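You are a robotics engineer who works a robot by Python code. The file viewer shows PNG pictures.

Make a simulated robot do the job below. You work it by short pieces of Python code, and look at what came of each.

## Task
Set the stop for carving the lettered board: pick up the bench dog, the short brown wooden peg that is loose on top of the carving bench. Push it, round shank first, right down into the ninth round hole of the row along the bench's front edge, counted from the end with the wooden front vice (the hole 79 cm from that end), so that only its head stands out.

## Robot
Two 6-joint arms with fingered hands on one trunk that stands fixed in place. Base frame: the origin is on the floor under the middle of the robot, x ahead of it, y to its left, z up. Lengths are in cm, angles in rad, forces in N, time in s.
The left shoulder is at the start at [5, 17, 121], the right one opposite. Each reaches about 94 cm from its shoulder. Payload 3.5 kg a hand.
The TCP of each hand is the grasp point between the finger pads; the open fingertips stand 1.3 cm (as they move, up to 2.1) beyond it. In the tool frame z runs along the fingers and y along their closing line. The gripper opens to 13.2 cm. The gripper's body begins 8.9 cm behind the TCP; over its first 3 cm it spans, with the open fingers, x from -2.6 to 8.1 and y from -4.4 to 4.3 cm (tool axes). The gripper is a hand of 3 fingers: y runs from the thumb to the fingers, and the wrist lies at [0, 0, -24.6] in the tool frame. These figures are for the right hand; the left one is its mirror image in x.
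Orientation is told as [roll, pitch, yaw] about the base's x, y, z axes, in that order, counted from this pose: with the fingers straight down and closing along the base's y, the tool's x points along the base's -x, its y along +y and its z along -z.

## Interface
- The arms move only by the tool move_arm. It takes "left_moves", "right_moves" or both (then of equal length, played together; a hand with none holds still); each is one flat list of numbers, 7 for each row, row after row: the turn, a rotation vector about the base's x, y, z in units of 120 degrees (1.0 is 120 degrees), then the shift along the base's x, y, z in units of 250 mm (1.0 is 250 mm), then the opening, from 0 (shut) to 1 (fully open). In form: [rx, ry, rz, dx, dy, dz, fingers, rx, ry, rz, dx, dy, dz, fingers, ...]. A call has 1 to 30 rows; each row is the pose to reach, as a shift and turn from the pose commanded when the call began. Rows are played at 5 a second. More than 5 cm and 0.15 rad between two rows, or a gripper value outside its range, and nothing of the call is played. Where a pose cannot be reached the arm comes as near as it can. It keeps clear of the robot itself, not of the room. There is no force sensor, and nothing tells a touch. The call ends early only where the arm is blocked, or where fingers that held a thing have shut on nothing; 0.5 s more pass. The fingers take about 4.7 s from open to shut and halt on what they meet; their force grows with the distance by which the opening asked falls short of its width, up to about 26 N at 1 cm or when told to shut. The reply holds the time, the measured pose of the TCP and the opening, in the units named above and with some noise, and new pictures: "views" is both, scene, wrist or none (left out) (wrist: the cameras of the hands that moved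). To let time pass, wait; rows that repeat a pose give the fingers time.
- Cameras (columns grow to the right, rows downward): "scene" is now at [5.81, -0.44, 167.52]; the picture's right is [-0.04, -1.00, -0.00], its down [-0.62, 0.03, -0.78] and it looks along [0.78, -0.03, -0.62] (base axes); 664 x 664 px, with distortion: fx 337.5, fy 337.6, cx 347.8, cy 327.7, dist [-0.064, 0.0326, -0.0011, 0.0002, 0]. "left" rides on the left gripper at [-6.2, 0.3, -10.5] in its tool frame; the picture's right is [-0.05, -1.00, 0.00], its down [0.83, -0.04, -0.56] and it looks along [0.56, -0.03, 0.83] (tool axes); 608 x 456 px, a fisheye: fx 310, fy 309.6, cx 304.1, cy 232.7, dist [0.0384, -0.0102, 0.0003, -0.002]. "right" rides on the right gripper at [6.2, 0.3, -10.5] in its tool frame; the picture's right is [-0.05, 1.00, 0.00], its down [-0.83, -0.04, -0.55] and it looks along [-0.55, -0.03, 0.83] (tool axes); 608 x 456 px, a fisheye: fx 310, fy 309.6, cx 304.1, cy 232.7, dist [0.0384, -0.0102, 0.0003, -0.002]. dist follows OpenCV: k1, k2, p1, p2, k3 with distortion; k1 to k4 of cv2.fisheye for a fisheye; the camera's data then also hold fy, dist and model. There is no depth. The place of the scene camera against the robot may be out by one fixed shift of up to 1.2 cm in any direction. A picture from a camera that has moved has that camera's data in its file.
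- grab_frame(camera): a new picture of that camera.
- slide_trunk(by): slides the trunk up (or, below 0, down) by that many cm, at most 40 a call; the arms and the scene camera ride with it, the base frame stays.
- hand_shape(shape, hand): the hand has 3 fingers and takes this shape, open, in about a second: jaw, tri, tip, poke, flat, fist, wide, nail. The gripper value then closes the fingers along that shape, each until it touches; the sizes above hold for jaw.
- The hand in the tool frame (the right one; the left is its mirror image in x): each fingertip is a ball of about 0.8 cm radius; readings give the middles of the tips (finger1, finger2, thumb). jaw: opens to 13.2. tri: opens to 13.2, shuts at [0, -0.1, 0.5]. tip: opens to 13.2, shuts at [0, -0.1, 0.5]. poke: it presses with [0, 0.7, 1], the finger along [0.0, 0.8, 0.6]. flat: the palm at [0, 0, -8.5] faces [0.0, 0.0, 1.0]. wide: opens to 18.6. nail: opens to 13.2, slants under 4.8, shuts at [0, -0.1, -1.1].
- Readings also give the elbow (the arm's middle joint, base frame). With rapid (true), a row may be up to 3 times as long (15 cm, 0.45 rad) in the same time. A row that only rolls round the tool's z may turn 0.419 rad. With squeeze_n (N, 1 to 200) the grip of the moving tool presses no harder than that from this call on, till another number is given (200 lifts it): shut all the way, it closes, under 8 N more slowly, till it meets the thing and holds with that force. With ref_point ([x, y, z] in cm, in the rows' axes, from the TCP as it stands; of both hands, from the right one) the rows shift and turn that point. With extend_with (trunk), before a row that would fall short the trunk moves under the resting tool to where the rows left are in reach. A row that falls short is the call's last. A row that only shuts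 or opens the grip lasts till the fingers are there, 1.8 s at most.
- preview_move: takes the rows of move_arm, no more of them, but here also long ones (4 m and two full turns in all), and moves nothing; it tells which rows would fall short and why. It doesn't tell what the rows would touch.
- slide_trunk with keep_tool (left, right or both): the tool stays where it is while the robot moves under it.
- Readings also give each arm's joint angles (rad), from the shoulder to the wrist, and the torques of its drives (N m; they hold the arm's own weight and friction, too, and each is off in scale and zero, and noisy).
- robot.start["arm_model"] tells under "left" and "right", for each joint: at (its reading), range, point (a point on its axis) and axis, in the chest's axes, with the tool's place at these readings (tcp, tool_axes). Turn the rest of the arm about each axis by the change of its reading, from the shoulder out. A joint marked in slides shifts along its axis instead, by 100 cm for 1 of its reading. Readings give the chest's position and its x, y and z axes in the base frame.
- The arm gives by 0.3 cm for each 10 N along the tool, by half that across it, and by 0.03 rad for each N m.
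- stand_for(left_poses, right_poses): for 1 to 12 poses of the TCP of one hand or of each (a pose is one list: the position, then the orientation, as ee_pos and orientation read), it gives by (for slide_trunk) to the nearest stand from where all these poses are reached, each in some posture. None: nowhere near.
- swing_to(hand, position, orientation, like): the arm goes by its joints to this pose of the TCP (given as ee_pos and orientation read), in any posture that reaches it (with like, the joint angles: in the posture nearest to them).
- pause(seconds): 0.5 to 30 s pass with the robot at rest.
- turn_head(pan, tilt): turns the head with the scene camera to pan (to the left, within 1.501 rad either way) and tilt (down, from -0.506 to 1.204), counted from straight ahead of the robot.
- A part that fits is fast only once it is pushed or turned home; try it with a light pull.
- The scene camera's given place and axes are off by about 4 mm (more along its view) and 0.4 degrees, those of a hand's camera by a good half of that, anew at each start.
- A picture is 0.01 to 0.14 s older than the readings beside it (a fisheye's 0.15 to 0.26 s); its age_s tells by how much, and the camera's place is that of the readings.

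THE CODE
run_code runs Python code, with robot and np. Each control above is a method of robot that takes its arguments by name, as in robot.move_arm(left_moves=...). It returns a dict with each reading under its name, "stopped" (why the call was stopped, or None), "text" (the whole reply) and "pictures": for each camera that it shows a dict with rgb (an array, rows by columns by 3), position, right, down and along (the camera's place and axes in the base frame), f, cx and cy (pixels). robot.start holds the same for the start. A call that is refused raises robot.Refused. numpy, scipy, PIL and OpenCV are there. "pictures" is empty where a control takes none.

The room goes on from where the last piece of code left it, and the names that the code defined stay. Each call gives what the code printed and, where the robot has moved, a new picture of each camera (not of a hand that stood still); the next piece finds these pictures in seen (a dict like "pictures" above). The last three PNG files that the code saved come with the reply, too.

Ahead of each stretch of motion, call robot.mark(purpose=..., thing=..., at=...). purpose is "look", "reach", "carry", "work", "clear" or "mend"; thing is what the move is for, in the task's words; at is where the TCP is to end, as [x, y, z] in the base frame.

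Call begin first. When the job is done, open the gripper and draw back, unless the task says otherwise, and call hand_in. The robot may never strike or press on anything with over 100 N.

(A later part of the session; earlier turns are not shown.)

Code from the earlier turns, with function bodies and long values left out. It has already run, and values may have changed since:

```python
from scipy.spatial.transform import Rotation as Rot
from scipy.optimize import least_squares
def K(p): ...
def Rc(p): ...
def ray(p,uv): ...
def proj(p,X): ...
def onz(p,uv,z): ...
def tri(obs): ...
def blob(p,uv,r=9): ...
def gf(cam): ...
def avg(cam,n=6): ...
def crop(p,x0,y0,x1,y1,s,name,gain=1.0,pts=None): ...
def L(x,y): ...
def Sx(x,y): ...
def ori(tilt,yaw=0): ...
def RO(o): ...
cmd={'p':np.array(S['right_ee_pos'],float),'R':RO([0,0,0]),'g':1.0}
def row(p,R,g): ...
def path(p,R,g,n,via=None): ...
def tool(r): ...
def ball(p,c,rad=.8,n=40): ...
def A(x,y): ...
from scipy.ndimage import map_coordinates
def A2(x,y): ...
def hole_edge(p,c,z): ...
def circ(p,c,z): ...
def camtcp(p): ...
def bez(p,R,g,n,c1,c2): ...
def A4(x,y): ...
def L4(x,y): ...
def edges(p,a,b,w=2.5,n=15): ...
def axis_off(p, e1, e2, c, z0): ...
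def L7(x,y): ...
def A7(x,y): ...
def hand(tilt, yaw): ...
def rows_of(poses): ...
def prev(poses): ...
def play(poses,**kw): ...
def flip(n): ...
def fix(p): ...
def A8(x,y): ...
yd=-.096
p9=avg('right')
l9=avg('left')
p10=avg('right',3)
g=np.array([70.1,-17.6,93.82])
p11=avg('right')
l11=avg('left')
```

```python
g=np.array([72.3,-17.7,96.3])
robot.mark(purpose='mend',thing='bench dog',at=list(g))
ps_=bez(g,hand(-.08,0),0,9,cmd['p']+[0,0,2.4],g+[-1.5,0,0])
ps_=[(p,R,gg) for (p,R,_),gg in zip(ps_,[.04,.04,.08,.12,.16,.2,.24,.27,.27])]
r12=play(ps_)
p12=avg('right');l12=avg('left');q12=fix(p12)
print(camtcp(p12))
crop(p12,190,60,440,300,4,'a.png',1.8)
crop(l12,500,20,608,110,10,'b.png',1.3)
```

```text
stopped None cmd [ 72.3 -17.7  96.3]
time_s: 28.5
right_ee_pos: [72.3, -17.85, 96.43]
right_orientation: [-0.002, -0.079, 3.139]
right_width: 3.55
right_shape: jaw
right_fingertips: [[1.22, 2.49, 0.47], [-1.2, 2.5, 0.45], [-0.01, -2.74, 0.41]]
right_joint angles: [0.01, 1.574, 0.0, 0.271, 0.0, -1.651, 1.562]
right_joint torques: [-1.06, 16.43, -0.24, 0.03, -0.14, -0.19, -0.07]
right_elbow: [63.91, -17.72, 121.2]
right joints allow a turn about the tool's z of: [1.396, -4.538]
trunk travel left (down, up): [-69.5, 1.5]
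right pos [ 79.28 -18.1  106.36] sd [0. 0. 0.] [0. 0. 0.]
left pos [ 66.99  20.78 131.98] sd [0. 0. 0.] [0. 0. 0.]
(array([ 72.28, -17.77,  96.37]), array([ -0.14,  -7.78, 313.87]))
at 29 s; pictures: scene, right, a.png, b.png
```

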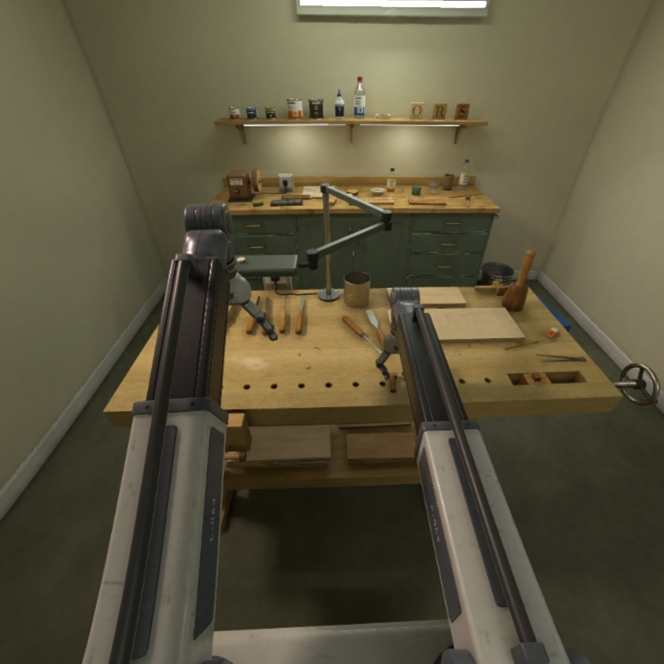

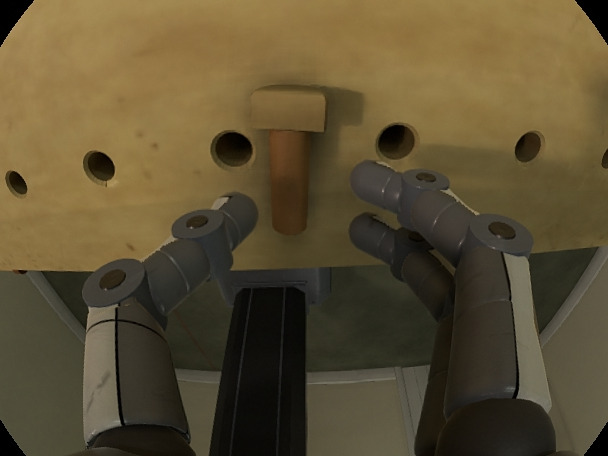

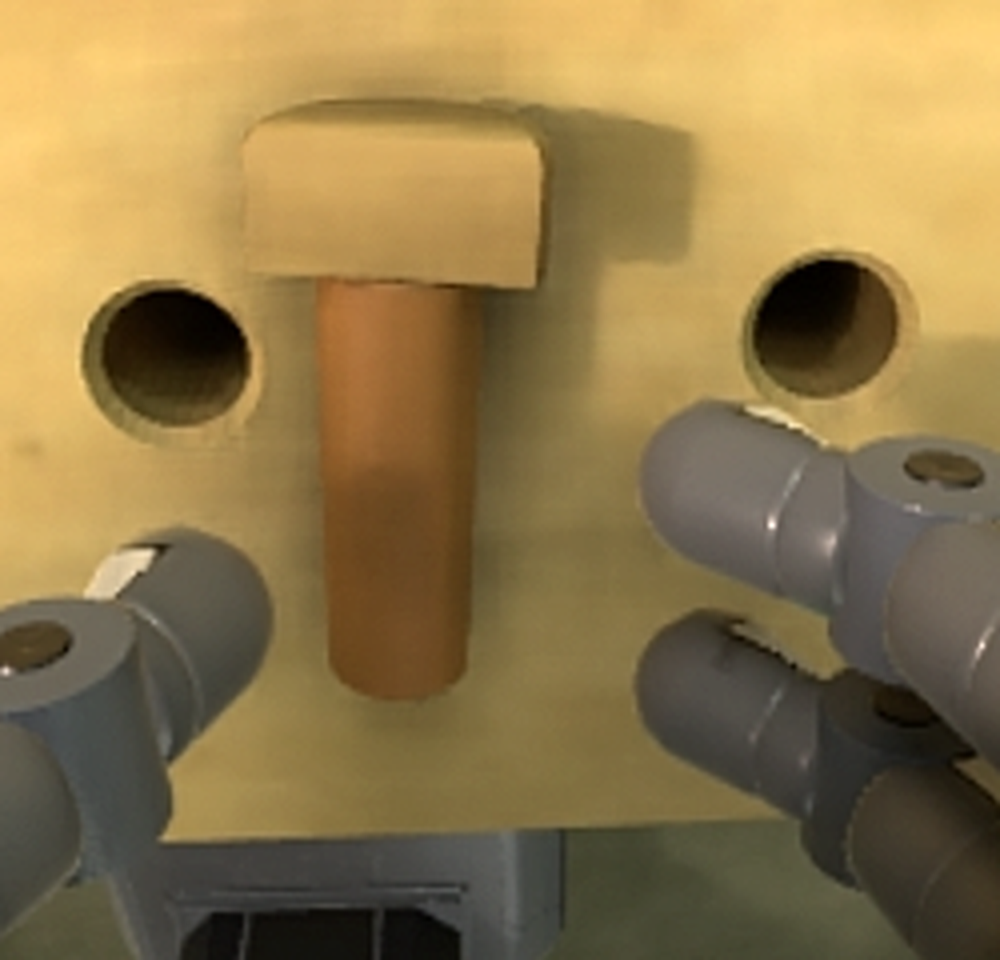

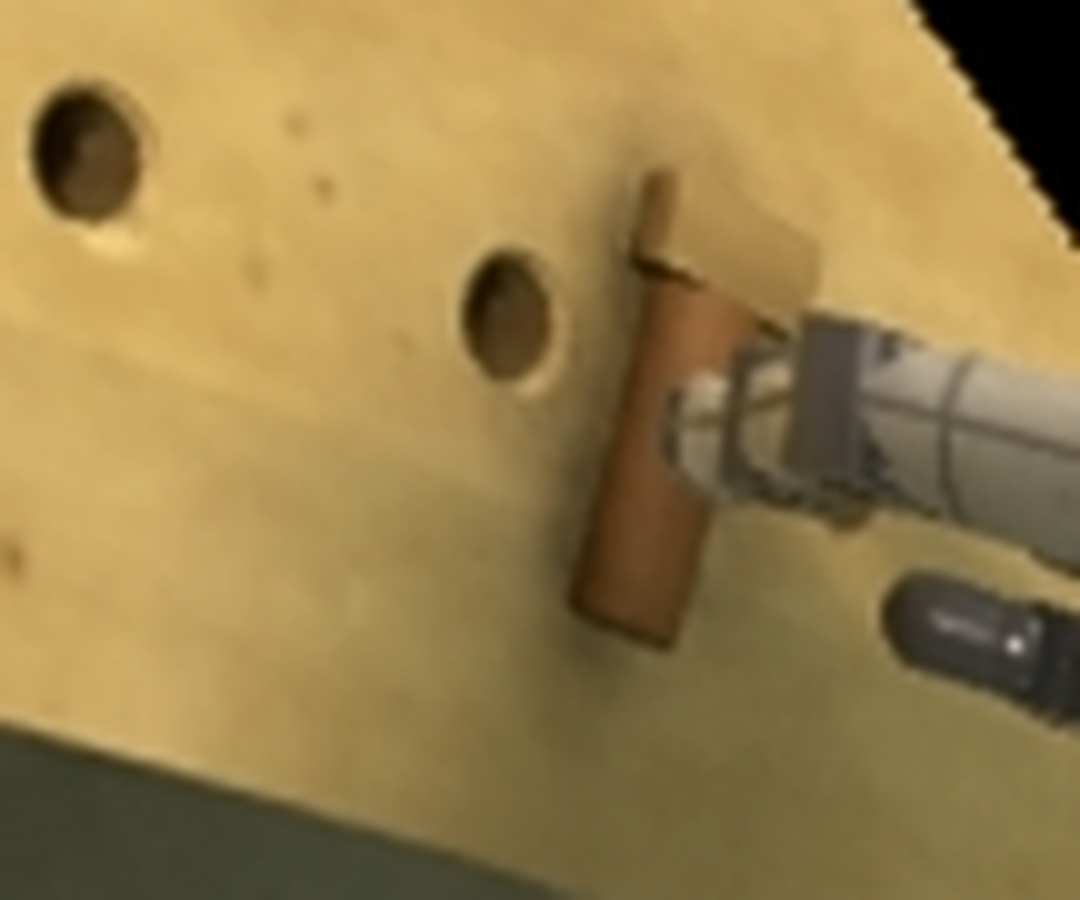

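```python
def A12(x,y): return np.array([190+(x+.5)/4-.5,60+(y+.5)/4-.5])
p12b=avg('right');print('change',np.abs(p12b['rgb'].astype(float)-p12['rgb'])[80:240,245:335].mean(),np.abs(p12b['rgb'].astype(float)-p12['rgb'])[80:240,245:335].max())
q12=fix(p12b)
def holes(p,uvs,n,z=92.2):
    for _ in range(3):
        C=np.array([circ(p,onz(p,uv,z),z) for uv in uvs])
        sp=np.linalg.norm(C[0,:2]-C[-1,:2])/n
        z=p['position'][2]-(p['position'][2]-z)*8/sp
    print('z',round(z,2),C.ravel());return C,z
C,z=holes(q12,[(99,166),(233,148),(396,141),(529,147)],3)
E=onz(q12,[A12(329,668),A12(468,668),A12(317,290),A12(480,295)],z+.15+.9);print(E,np.linalg.norm(E[0]-E[1]),np.linalg.norm(E[2]-E[3]))
F=E[:2].mean(0);J=E[2:].mean(0);print(F,J,np.arctan2(*(J-F)[1::-1]))
print(onz(q12,[A12(246,270),A12(537,289)],z+.15+1.6),'foot top',onz(q12,A12(398,700),z+.15+1.8))
```

```text
right pos [ 79.28 -18.1  106.36] sd [0. 0. 0.] [0. 0. 0.]
change 6.002662037037037 13.0
z 92.24 [ 73.63  -6.33   0.9   73.63 -14.3    0.91  73.63 -22.29   0.91  73.65 -30.33   0.92]
[[ 69.58 -15.86  93.29]
 [ 69.47 -17.68  93.29]
 [ 74.76 -16.29  93.29]
 [ 74.58 -18.06  93.29]] 1.8304909418206756 1.7808217648932254
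[ 69.52 -16.77  93.29] [ 74.67 -17.17  93.29] -0.07811189067873753
[[ 75.28 -15.67  93.99]
 [ 74.88 -18.65  93.99]] foot top [ 69.7  -16.81  94.19]
at 29 s; pictures: none, as the robot has not moved
```

```python
yd=-.08
g=np.array([72.6,-17.0,93.25]);Rg=hand(-.075,yd)
prev([(g,Rg,.25)])
robot.mark(purpose='mend',thing='bench dog',at=list(g))
r13=play(path(g,Rg,.27,7,via=[72.55,-17.0,95.6]))
p13=avg('right');l13=avg('left');q13=fix(p13)
print(camtcp(p13))
crop(p13,190,60,440,300,4,'a.png',1.8)
crop(l13,500,20,608,110,10,'b.png',1.3)
```

```text
every row is in reach
right fingertips at the last pose, as now bent (base frame): [[73.5, -19.5, 92.8], [71.2, -19.4, 93.0], [72.8, -14.2, 93.0]]
stopped None cmd [ 72.6  -17.    93.25]
time_s: 30.2
right_ee_pos: [72.44, -16.93, 93.63]
right_orientation: [0.0, -0.074, 3.066]
right_width: 3.54
right_shape: jaw
right_fingertips: [[1.22, 2.49, 0.47], [-1.2, 2.5, 0.45], [-0.01, -2.74, 0.41]]
right_joint angles: [0.0, 1.531, 0.0, 0.272, 0.005, -1.604, 1.646]
right_joint torques: [-0.52, 13.5, -0.21, -0.34, -0.06, 0.09, -0.14]
right_elbow: [63.99, -16.89, 118.39]
right joints allow a turn about the tool's z of: [1.222, -4.538]
trunk travel left (down, up): [-69.5, 1.5]
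right pos [ 79.48 -17.68 103.4 ] sd [0. 0. 0.] [0. 0. 0.]
left pos [ 66.97  20.79 131.99] sd [0. 0. 0.] [0. 0. 0.]
(array([ 72.56, -16.87,  93.39]), array([  0.08,  -7.4 , 306.71]))
at 30 s; pictures: scene, right, a.png, b.png
```

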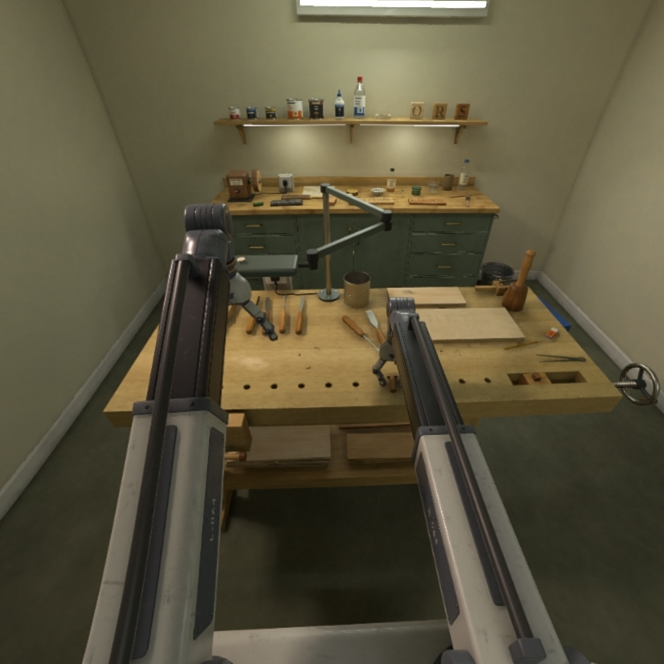

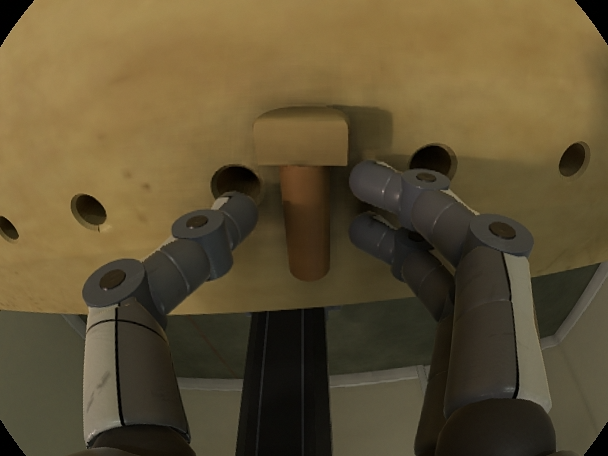

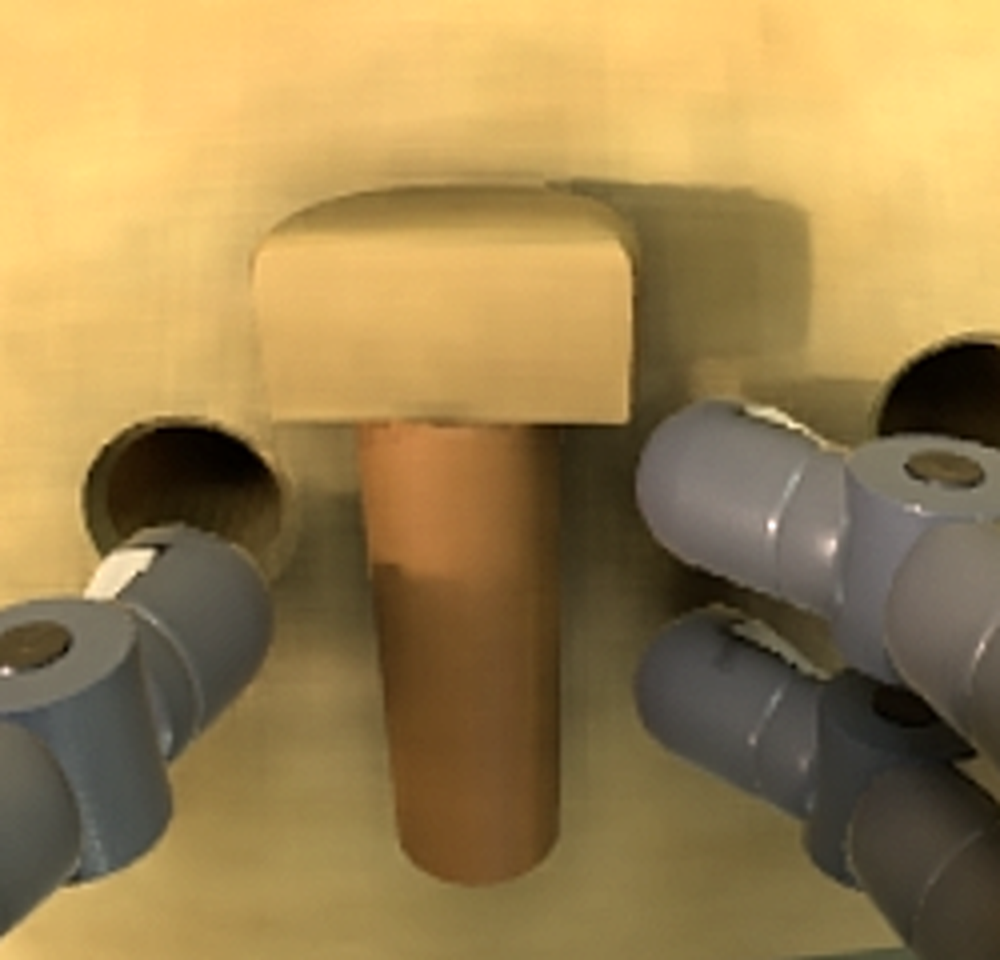

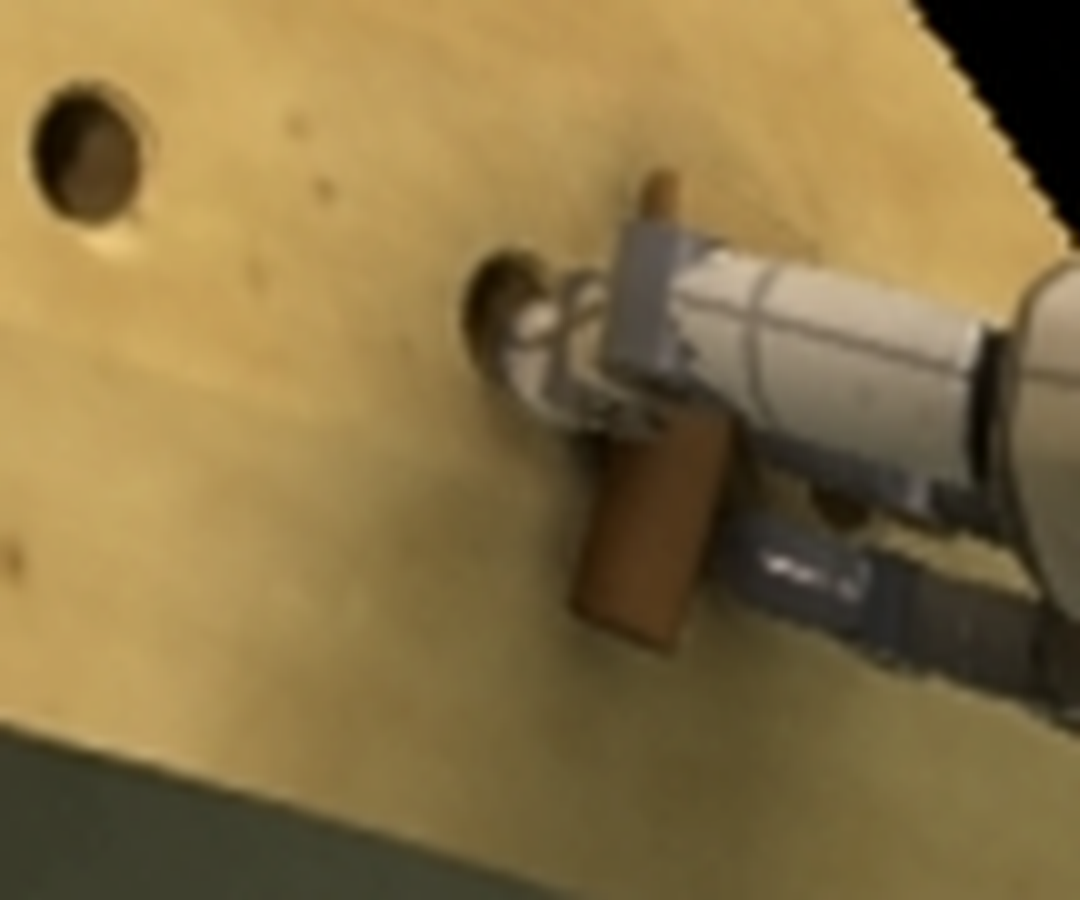

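```python
g=cmd['p']+[0,-.1,.05]
robot.mark(purpose='mend',thing='bench dog',at=list(g))
r14=play([(g,cmd['R'],0)],squeeze_n=14)
p14=avg('right');l14=avg('left',3);q14=fix(p14)
crop(p14,190,60,440,300,4,'a.png',1.8)
```

```text
stopped None cmd [ 72.6 -17.1  93.3]
time_s: 30.9
right_ee_pos: [72.52, -17.04, 93.51]
right_orientation: [0.0, -0.074, 3.066]
right_width: 2.35
right_shape: jaw
right_fingertips: [[1.23, 2.05, 0.47], [-1.24, 1.84, 0.46], [0.06, -1.99, 0.44]]
right_joint angles: [0.003, 1.531, 0.0, 0.272, 0.005, -1.606, 1.644]
right_joint torques: [-0.21, 15.96, -0.16, -0.82, -0.11, -0.19, -0.14]
right_elbow: [63.94, -17.28, 118.73]
right joints allow a turn about the tool's z of: [1.222, -4.538]
trunk travel left (down, up): [-69.5, 1.5]
right pos [ 79.44 -17.86 103.4 ] sd [0. 0. 0.] [0.   0.04 0.04]
left pos [ 67.09  20.8  132.16] sd [0. 0. 0.] [0. 0. 0.]
at 31 s; pictures: scene, right, a.png
```

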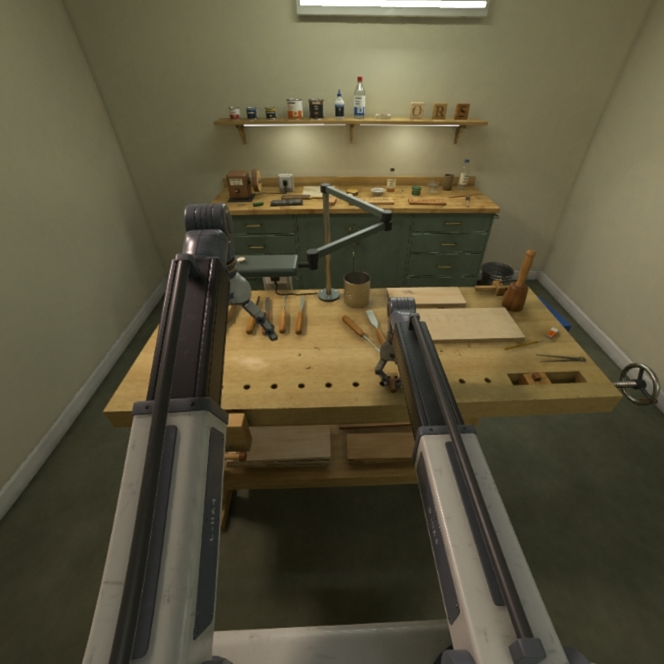

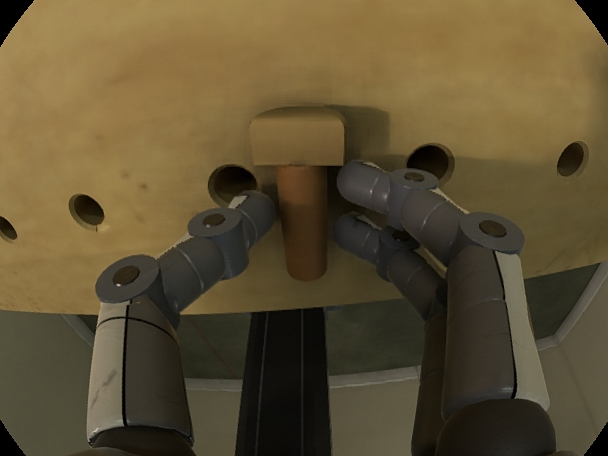

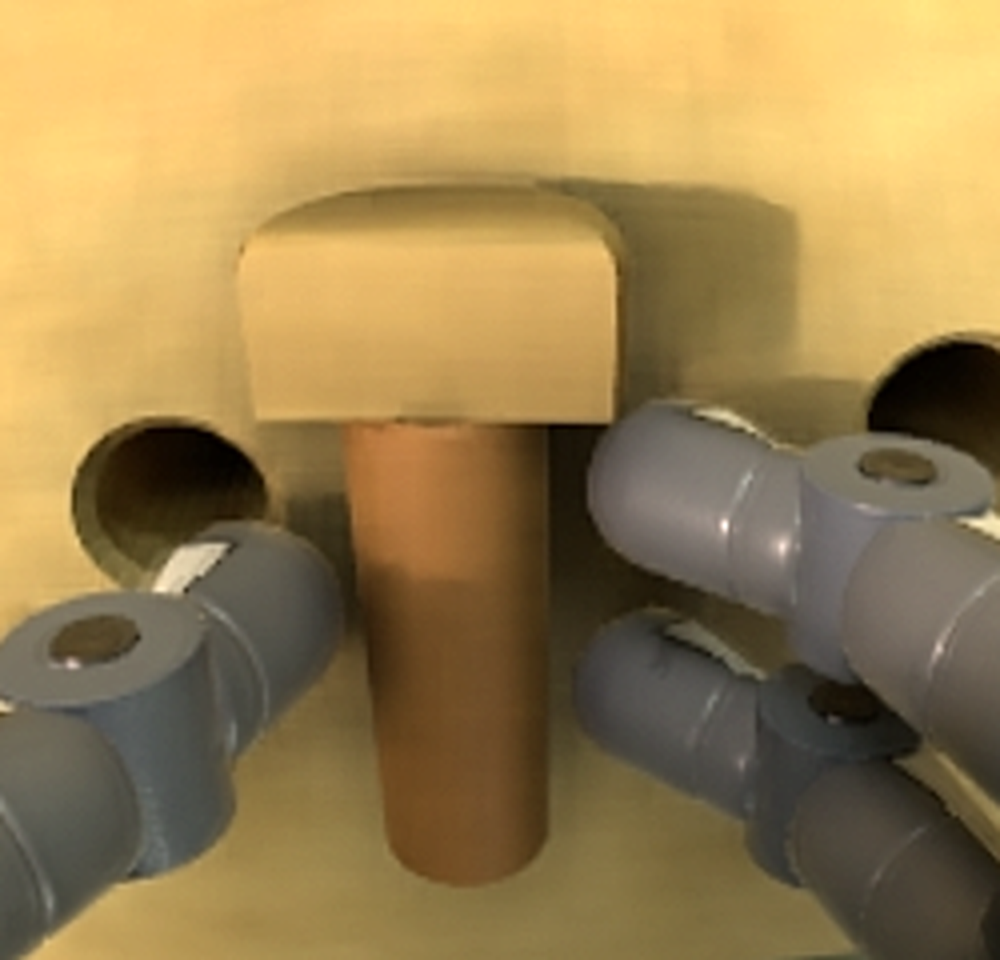

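```python
r14=robot.pause(seconds=0.8)
print('\n'.join(l for l in r14['text'].split('\n') if not l.startswith(('left','chest','head'))))
p14=avg('right');l14=avg('left',3);q14=fix(p14)
crop(p14,190,60,440,300,4,'a.png',1.8)
```

```text
time_s: 31.9
right_ee_pos: [72.53, -17.03, 93.5]
right_orientation: [0.001, -0.079, 3.066]
right_width: 1.47
right_shape: jaw
right_fingertips: [[1.28, 1.62, 0.54], [-1.16, 1.44, 0.52], [-0.06, -1.42, 0.38]]
right_joint angles: [0.003, 1.531, 0.0, 0.272, 0.005, -1.606, 1.644]
right_joint torques: [-0.23, 15.58, 0.05, -0.69, -0.14, -0.13, -0.13]
right_elbow: [63.94, -17.28, 118.73]
trunk travel left (down, up): [-69.5, 1.5]
right pos [ 79.45 -17.85 103.39] sd [0. 0. 0.] [0. 0. 0.]
left pos [ 67.09  20.8  132.16] sd [0. 0. 0.] [0. 0. 0.]
at 32 s; pictures: scene, right, a.png
```

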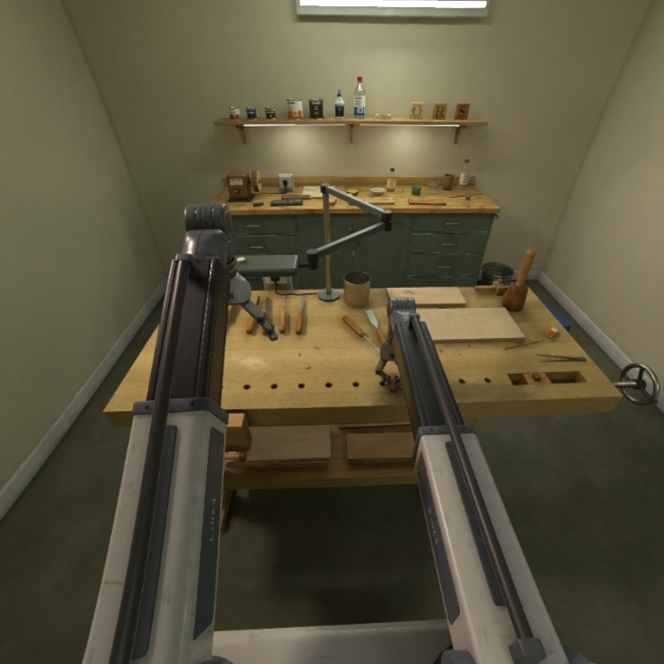

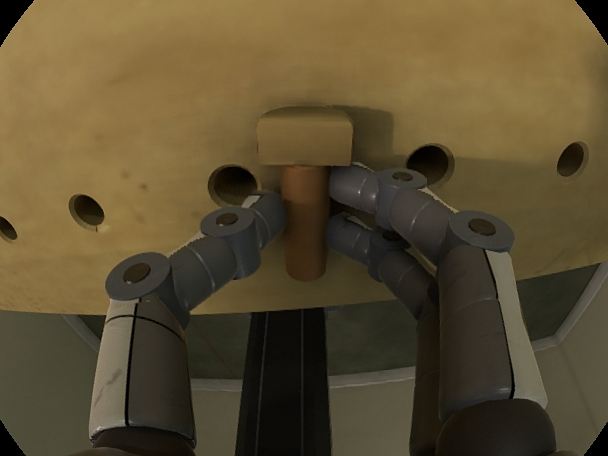

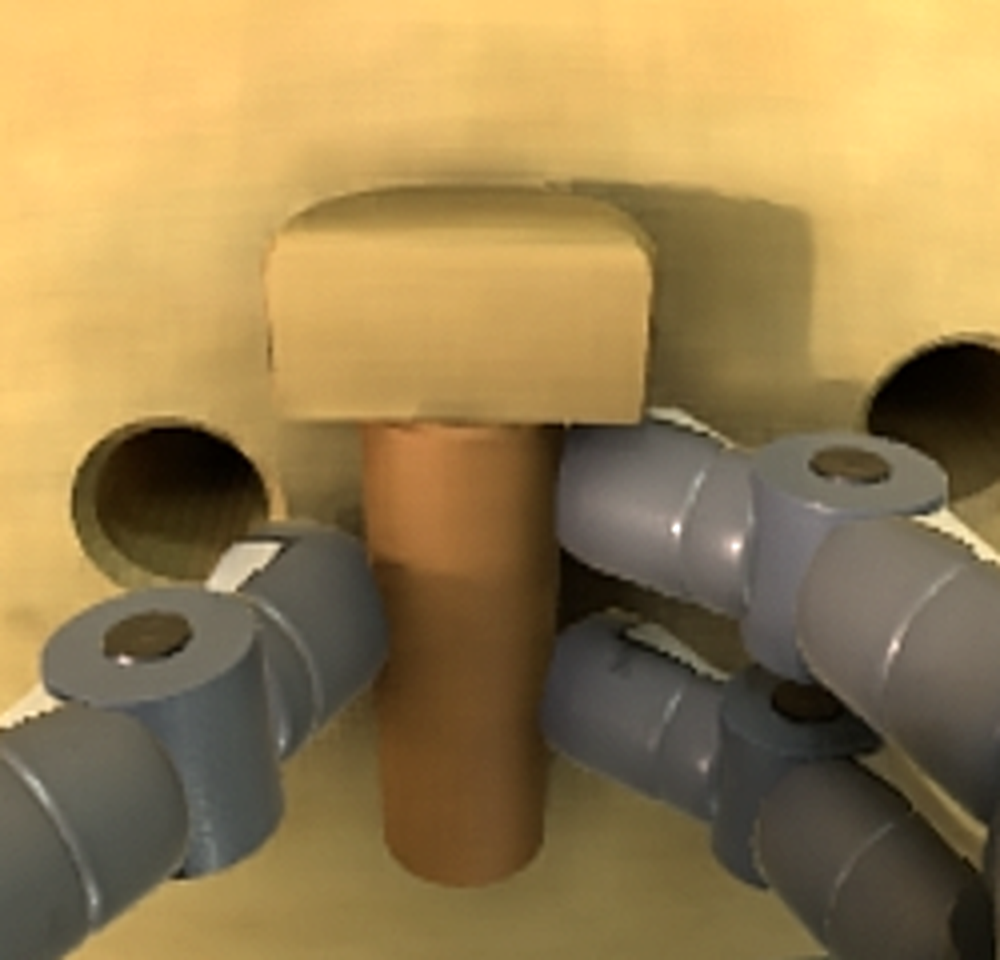

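```python
ydn=-.115;yf=.55
Rs=cmd['R'];p0=cmd['p'].copy()
def Rst(s): return Rot.from_euler('z',ydn+(yf-ydn)*s)*Rot.from_euler('y',-np.pi/2*s)*Rot.from_euler('z',-ydn)*Rs
hd=np.array([np.cos(yf),np.sin(yf),0])
g=np.array([73.15,-14.35,96.8])-.45*hd
n=24;seq=[]
for i in range(1,n+1):
    u=i/n;s=np.clip((u-.06)/.94,0,1);s=s*s*(3-2*s);w=.6*u+.4*u*u*(3-2*u)
    c1=p0+[0,0,5.5];c2=g+[0,-.5,2]
    seq.append(((1-w)**3*p0+3*w*(1-w)**2*c1+3*w*w*(1-w)*c2+w**3*g,Rst(s),0))
prev(seq)
robot.mark(purpose='carry',thing='bench dog',at=list(g))
r15=play(seq)
p15=avg('right');l15=avg('left');q15=fix(p15)
print(camtcp(p15))
crop(p15,200,90,420,350,4,'a.png',1.6)
crop(l15,510,10,608,100,11,'b.png',1.3)
```

```text
every row is in reach
right fingertips at the last pose, as now bent (base frame): [[74.1, -15.5, 98.2], [73.9, -15.6, 95.8], [72.4, -13.1, 96.9]]
stopped None cmd [ 72.77 -14.59  96.8 ]
time_s: 37.2
right_ee_pos: [72.64, -14.48, 97.0]
right_orientation: [0.478, 1.489, -2.116]
right_width: 1.4
right_shape: jaw
right_fingertips: [[1.28, 1.62, 0.54], [-1.16, 1.44, 0.52], [-0.06, -1.42, 0.38]]
right_joint angles: [0.218, 1.138, 0.0, 0.106, 1.901, -0.819, -0.572]
right_joint torques: [-0.18, 11.72, -0.18, -10.47, 0.33, -0.63, -0.11]
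right_elbow: [43.0, -25.27, 102.82]
right joints allow a turn about the tool's z of: [3.491, -2.443]
trunk travel left (down, up): [-69.5, 1.5]
right pos [ 64.33 -19.75 103.92] sd [0. 0. 0.] [0. 0. 0.]
left pos [ 67.07  20.79 132.17] sd [0. 0. 0.] [0. 0. 0.]
(array([ 72.83, -14.45,  96.97]), array([  47.34,  148.91, -211.63]))
at 37 s; pictures: scene, right, a.png, b.png
```

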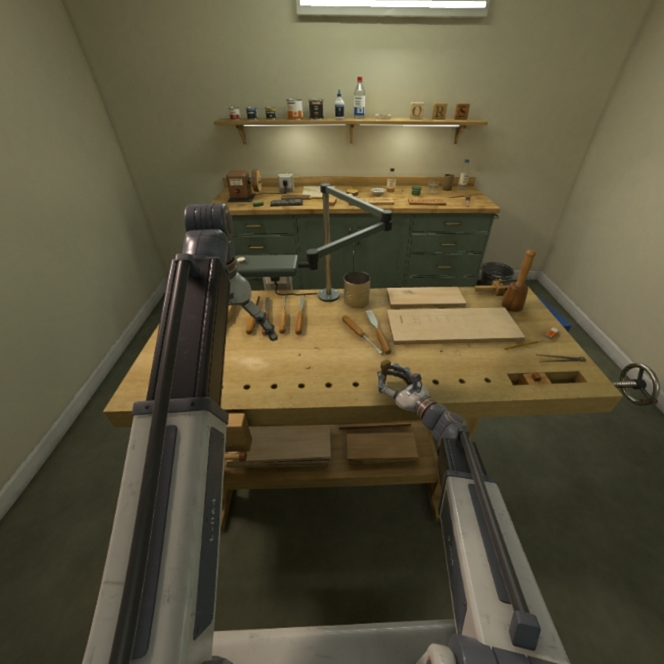

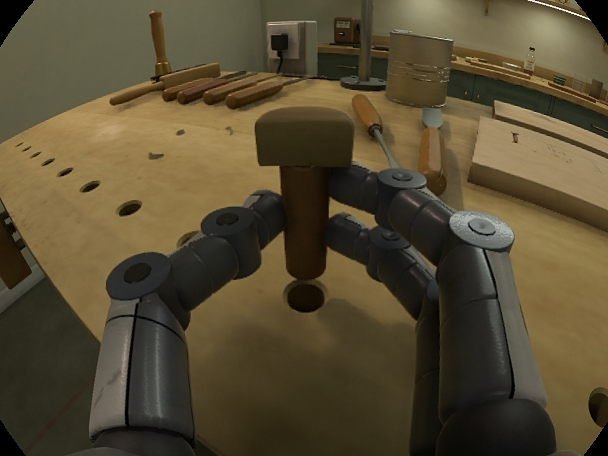

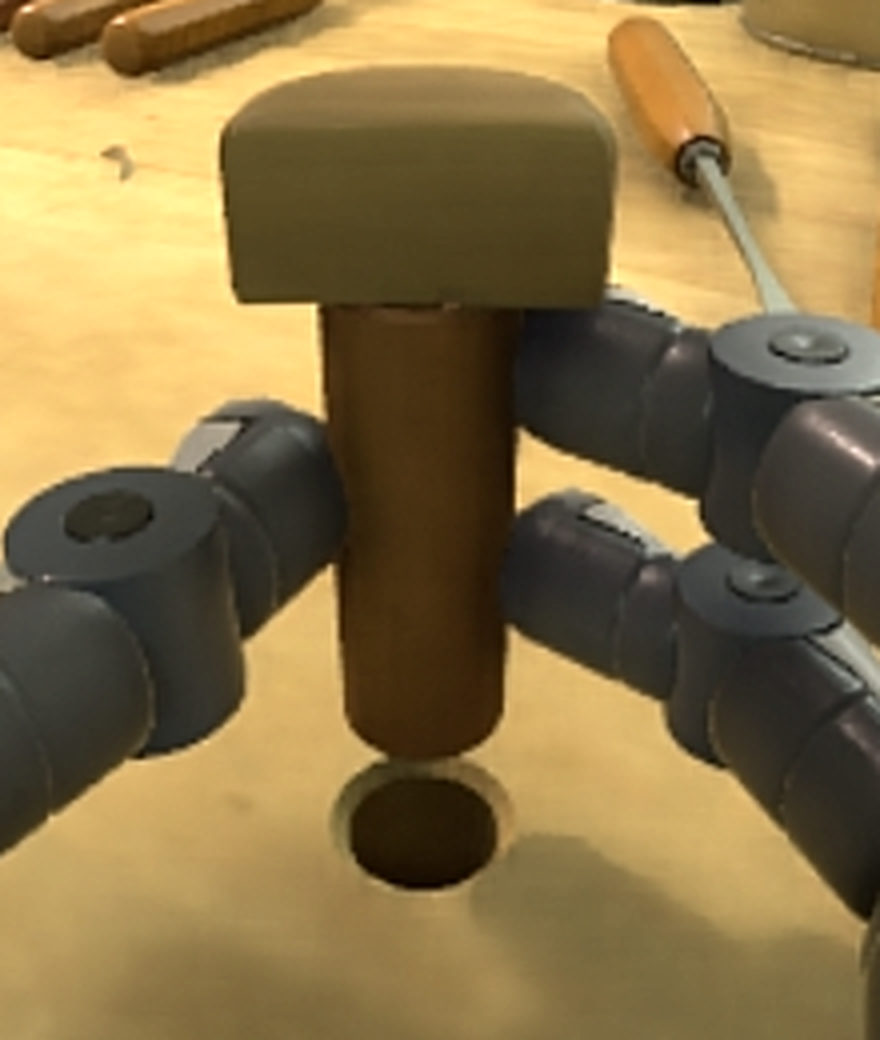

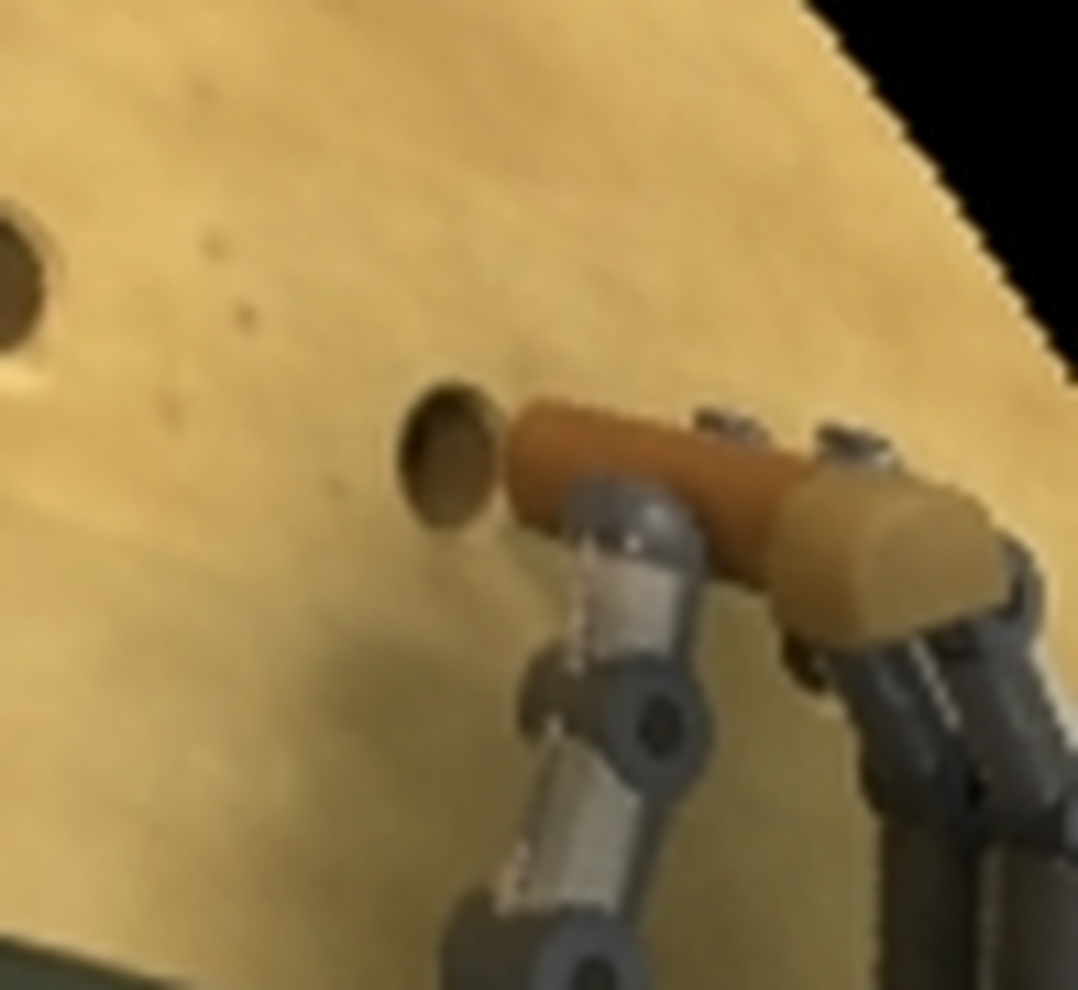

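```python
np.set_printoptions(precision=3)
def A15(x,y): return np.array([200+(x+.5)/4-.5,90+(y+.5)/4-.5])
def L15(x,y): return np.array([510+(x+.5)/11-.5,10+(y+.5)/11-.5])
C,z=holes(q15,[(89,186),(129,207),(305,297),(601,407)][:3],3)
C4,z4=holes(q14,[(86,209),(572,159)],3)
# the dog in the camera's frame, from the picture where it still lay on the top
eL=np.vstack([edges(p15,A15(319,320),A15(326,410)),edges(p15,A15(337,580),A15(345,700))])
eR=np.vstack([edges(p15,A15(517,445),A15(514,500)),edges(p15,A15(505,640),A15(502,705))])
def foot_edge(p):
    g=p['rgb'].astype(float)@[.3,.59,.11];c=A15(424,700);out=[]
    for a in np.radians(np.linspace(20,160,29)):
        r0=1/np.sqrt((np.cos(a)/19.7)**2+(np.sin(a)/15)**2)
        ts=np.linspace(r0-3,r0+3,61);uv=c+np.outer(ts,[np.cos(a),np.sin(a)])
        v=np.clip(np.gradient(map_coordinates(g,[uv[:,1],uv[:,0]],order=3)),0,None)**3
        out.append((uv*v[:,None]).sum(0)/v.sum())
    return np.array(out)
eF=foot_edge(p15)
def fitdog(p,eL,eR,eF,zf=None,rad=None):
    D=ray(p,np.vstack([eL,eR]));DF=ray(p,eF);o=p['position']
    def f(q):
        c=q[:3];ax=np.r_[q[3:5],1];ax/=np.linalg.norm(ax)
        n=np.cross(D,ax);n/=np.linalg.norm(n,axis=1)[:,None]
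        X=o+DF*(((c-o)@ax)/(DF@ax))[:,None]
        return np.r_[np.abs(n@(c-o))-q[5],np.linalg.norm(X-c,axis=1)-q[5],10*(q[5]-rad) if rad else 10*(q[2]-zf)]
    s=least_squares(f,[73.2,-14.3,cmd['p'][2]-3.3,0,0,.9]);return s.x,round(s.fun.std(),3)
for rad in (.89,.9,.91): print(rad,fitdog(q15,eL,eR,eF,rad=rad))
for rad in (.89,.9,.91):
    x=fitdog(q15,eL,eR,eF,rad=rad)[0];M=Rc(q14)@Rc(q15).T
    print('same point while lying: height over rim',(q14['position']+M@(x[:3]-q15['position']))[2]-z4,M@np.r_[x[3:5],1])
print('right',axis_off(q15,eL,eR,C[2,:2],93.7))
HL=circ(l15,onz(l15,L15(447,457),92.6),92.6);print(HL,(proj(l15,np.r_[HL[:2],92.6])-[510,10]+.5)*11)
print('left',axis_off(l15,edges(l15,L15(565,401),L15(800,457)),np.vstack([edges(l15,L15(540,529),L15(556,534),n=5),edges(l15,L15(715,573),L15(760,586),n=8)]),HL[:2],94.2))
t=np.linspace(0,6.28,40)
crop(p15,270,230,340,325,11,'a.png',2,np.vstack([eL,eR,eF,proj(q15,np.c_[C[2,0]+C[2,2]*np.cos(t),C[2,1]+C[2,2]*np.sin(t),z+0*t])]))
```

```text
z 92.34 [ 72.638   9.24    1.023  72.683   1.214   1.035  72.412 -14.759   0.873]
z 92.21 [ 73.778  -6.372   0.902  73.639 -30.371   0.912]
0.89 (array([ 72.791, -14.568,  94.086,  -0.036,  -0.033,   0.89 ]), np.float64(0.008))
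0.9 (array([ 72.887, -14.508,  93.977,  -0.036,  -0.033,   0.9  ]), np.float64(0.008))
0.91 (array([ 72.983, -14.449,  93.868,  -0.036,  -0.033,   0.91 ]), np.float64(0.008))
same point while lying: height over rim 1.0556158852301678 [ 0.992 -0.124  0.048]
same point while lying: height over rim 0.9428487714715459 [ 0.992 -0.124  0.048]
same point while lying: height over rim 0.8300816618526881 [ 0.992 -0.124  0.048]
right {'side': array([-0.531,  0.847,  0.   ]), 'off': np.float64(-0.033), 'lean': np.float64(-0.008), 'rad': np.float64(0.862), 'rms': np.float64(0.009)}
[ 73.485 -13.9     0.898] [448.171 461.973]
left {'side': array([ 0.983,  0.182, -0.   ]), 'off': np.float64(0.159), 'lean': np.float64(-0.024), 'rad': np.float64(0.911), 'rms': np.float64(0.088)}
at 37 s; pictures: a.png
```

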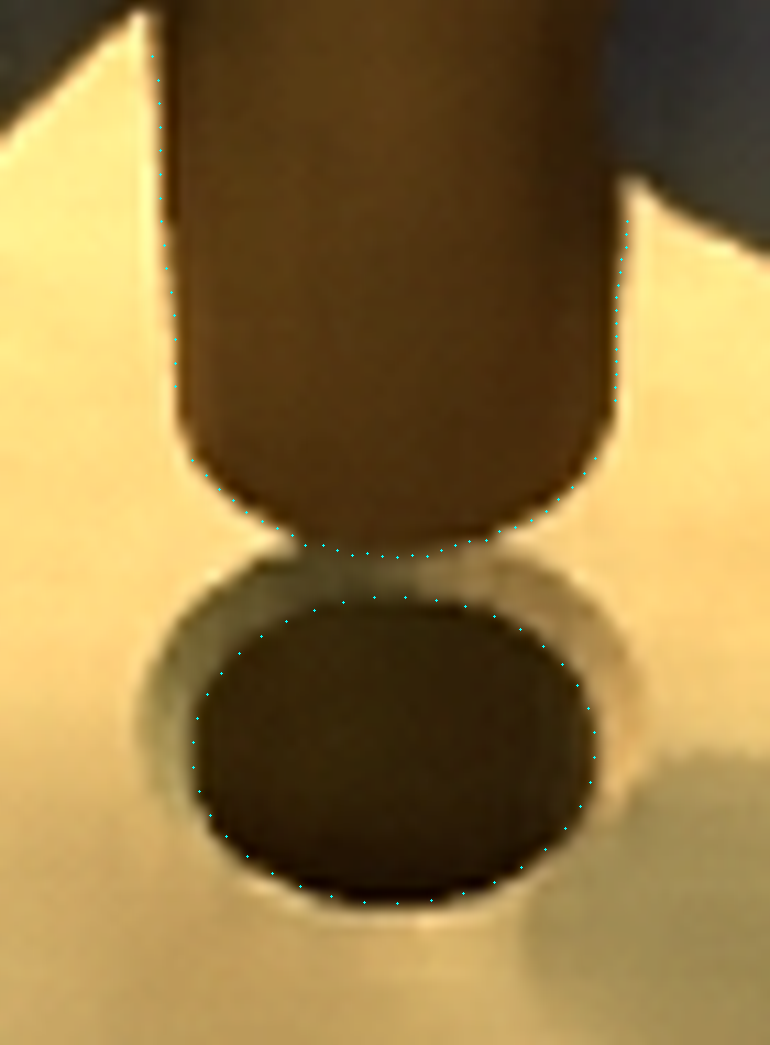

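```python
def edge_off(p,e,c,rad=.9):
    v=np.r_[np.array(c)-p['position'][:2],0];Ld=np.linalg.norm(v);v/=Ld;s=np.cross([0,0,1],v)
    D=ray(p,e);X=p['position']+D*(Ld/(D@v))[:,None]
    o=(X-np.r_[c,0])@s;o=o-np.sign(o)*rad
    k=np.polyfit(X[:,2]-92.75,o,1);return k,np.c_[X[:,2]-92.75,o].T
print(edge_off(l15,edges(l15,L15(565,401),L15(690,430),w=2),HL[:2]))
print(edge_off(l15,edges(l15,L15(775,450),L15(805,458),w=1.5,n=4),HL[:2]))
print(edge_off(l15,edges(l15,L15(535,527),L15(552,533),w=1.5,n=4),HL[:2]))
# head corners against the same corners while lying on the top
for p,nm in ((q14,'lying'),):
    K_=onz(p,[A15(236,301),A15(604,306),A15(222,150),A15(613,155)],z4+.17+1.6);print(K_,np.linalg.norm(K_[0]-K_[1]))
# the top's slope as the right camera sees it: the row of holes and the front edge
fe=edges(p15,(8,216),(40,285),w=5,n=2)
print(onz(q15,[(65,172),(89,186),(129,207)],92.1),onz(q15,(305,297),91.93),onz(q15,(601,407),92.0))
print(circ(q15,(72.7,-14.57),91.92),circ(q15,onz(q15,(601,407),91.92),91.92))
crop(p15,0,130,200,260,6,'a.png',1.5)
```

```text
(array([-0.025,  0.198]), array([[2.189, 2.356, 2.534, 2.714, 2.889, 3.065, 3.223, 3.395, 3.571, 3.745, 3.916, 4.073, 4.244, 4.41 , 4.597],
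       [0.163, 0.126, 0.129, 0.139, 0.138, 0.143, 0.089, 0.086, 0.099, 0.109, 0.112, 0.067, 0.074, 0.067, 0.14 ]]))
(array([-0.077,  0.524]), array([[6.126, 6.299, 6.48 , 6.647],
       [0.049, 0.029, 0.036, 0.001]]))
(array([-0.193,  0.511]), array([[1.674, 1.779, 1.888, 2.005],
       [0.196, 0.163, 0.137, 0.133]]))
[[ 75.326 -15.922  93.984]
 [ 74.872 -18.945  93.984]
 [ 76.64  -16.078  93.984]
 [ 76.192 -19.096  93.984]] 3.056752288972838
[[72.871 17.772 92.1  ]
 [72.803  9.846 92.1  ]
 [72.857  1.645 92.1  ]] [ 72.706 -14.557  91.93 ] [ 72.714 -30.499  92.   ]
code10:13: RuntimeWarning: invalid value encountered in log
  v=np.log(map_coordinates(g,[uv[:,1],uv[:,0]],order=3)+10)
[ 72.711 -14.573   0.905] [ 72.706 -30.562   0.867]
at 37 s; pictures: a.png
```

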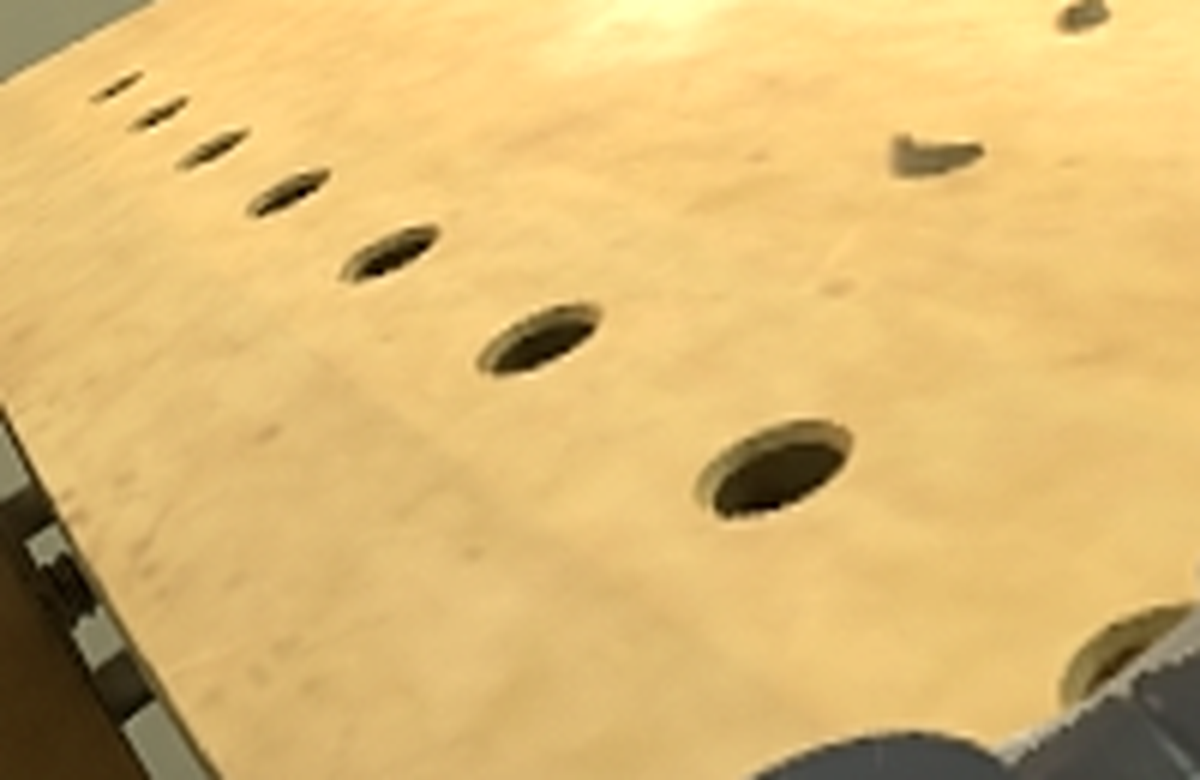

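```python
g=cmd['p']+[-.054,.038,-1.7];Rn=Rot.from_rotvec([-.025,.026,0])*cmd['R']
robot.mark(purpose='carry',thing='bench dog',at=list(g))
r16=play(path(g,Rn,0,5))
def check():
    global pc,lc,qc
    pc=avg('right');lc=avg('left');qc=fix(pc)
    z=91.92;c=(72.71,-14.57)
    print('hole 11',circ(qc,(72.7,-30.56),z))
    eL=np.vstack([edges(pc,A15(319,320),A15(326,410)),edges(pc,A15(337,580),A15(341,640))])
    print('shift of left edge px',(eL-np.vstack([edges(p15,A15(319,320),A15(326,410)),edges(p15,A15(337,580),A15(341,640))]))[[2,12,17,27],0])
    print('head top px',edges(pc,A15(380,68),A15(460,67),w=4).mean(0)-edges(p15,A15(380,68),A15(460,67),w=4).mean(0))
    crop(pc,240,95,370,310,5,'a.png',2)
    crop(lc,530,30,608,85,14,'b.png',1.4)
    crop(pc,270,235,340,305,13,'c.png',2.2)
check()
```

```text
stopped None cmd [ 72.712 -14.547  95.1  ]
time_s: 38.5
right_ee_pos: [72.66, -14.39, 95.4]
right_orientation: [0.385, 1.456, -2.208]
right_width: 1.4
right_shape: jaw
right_fingertips: [[1.28, 1.62, 0.54], [-1.16, 1.44, 0.52], [-0.06, -1.42, 0.38]]
right_joint angles: [0.213, 1.124, 0.0, 0.11, 1.876, -0.801, -0.571]
right_joint torques: [0.21, 11.46, 0.0, -10.24, 0.44, -0.59, -0.09]
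right_elbow: [43.08, -25.15, 102.42]
right joints allow a turn about the tool's z of: [3.491, -2.443]
trunk travel left (down, up): [-69.5, 1.5]
right pos [ 64.41 -19.53 102.61] sd [0. 0. 0.] [0. 0. 0.]
left pos [ 67.07  20.79 132.17] sd [0. 0. 0.] [0. 0. 0.]
hole 11 [ 72.701 -30.476   0.649]
shift of left edge px [-0.007  0.    -0.003  0.012]
head top px [-0.001 -0.093]
at 39 s; pictures: scene, right, a.png, b.png, c.png
```

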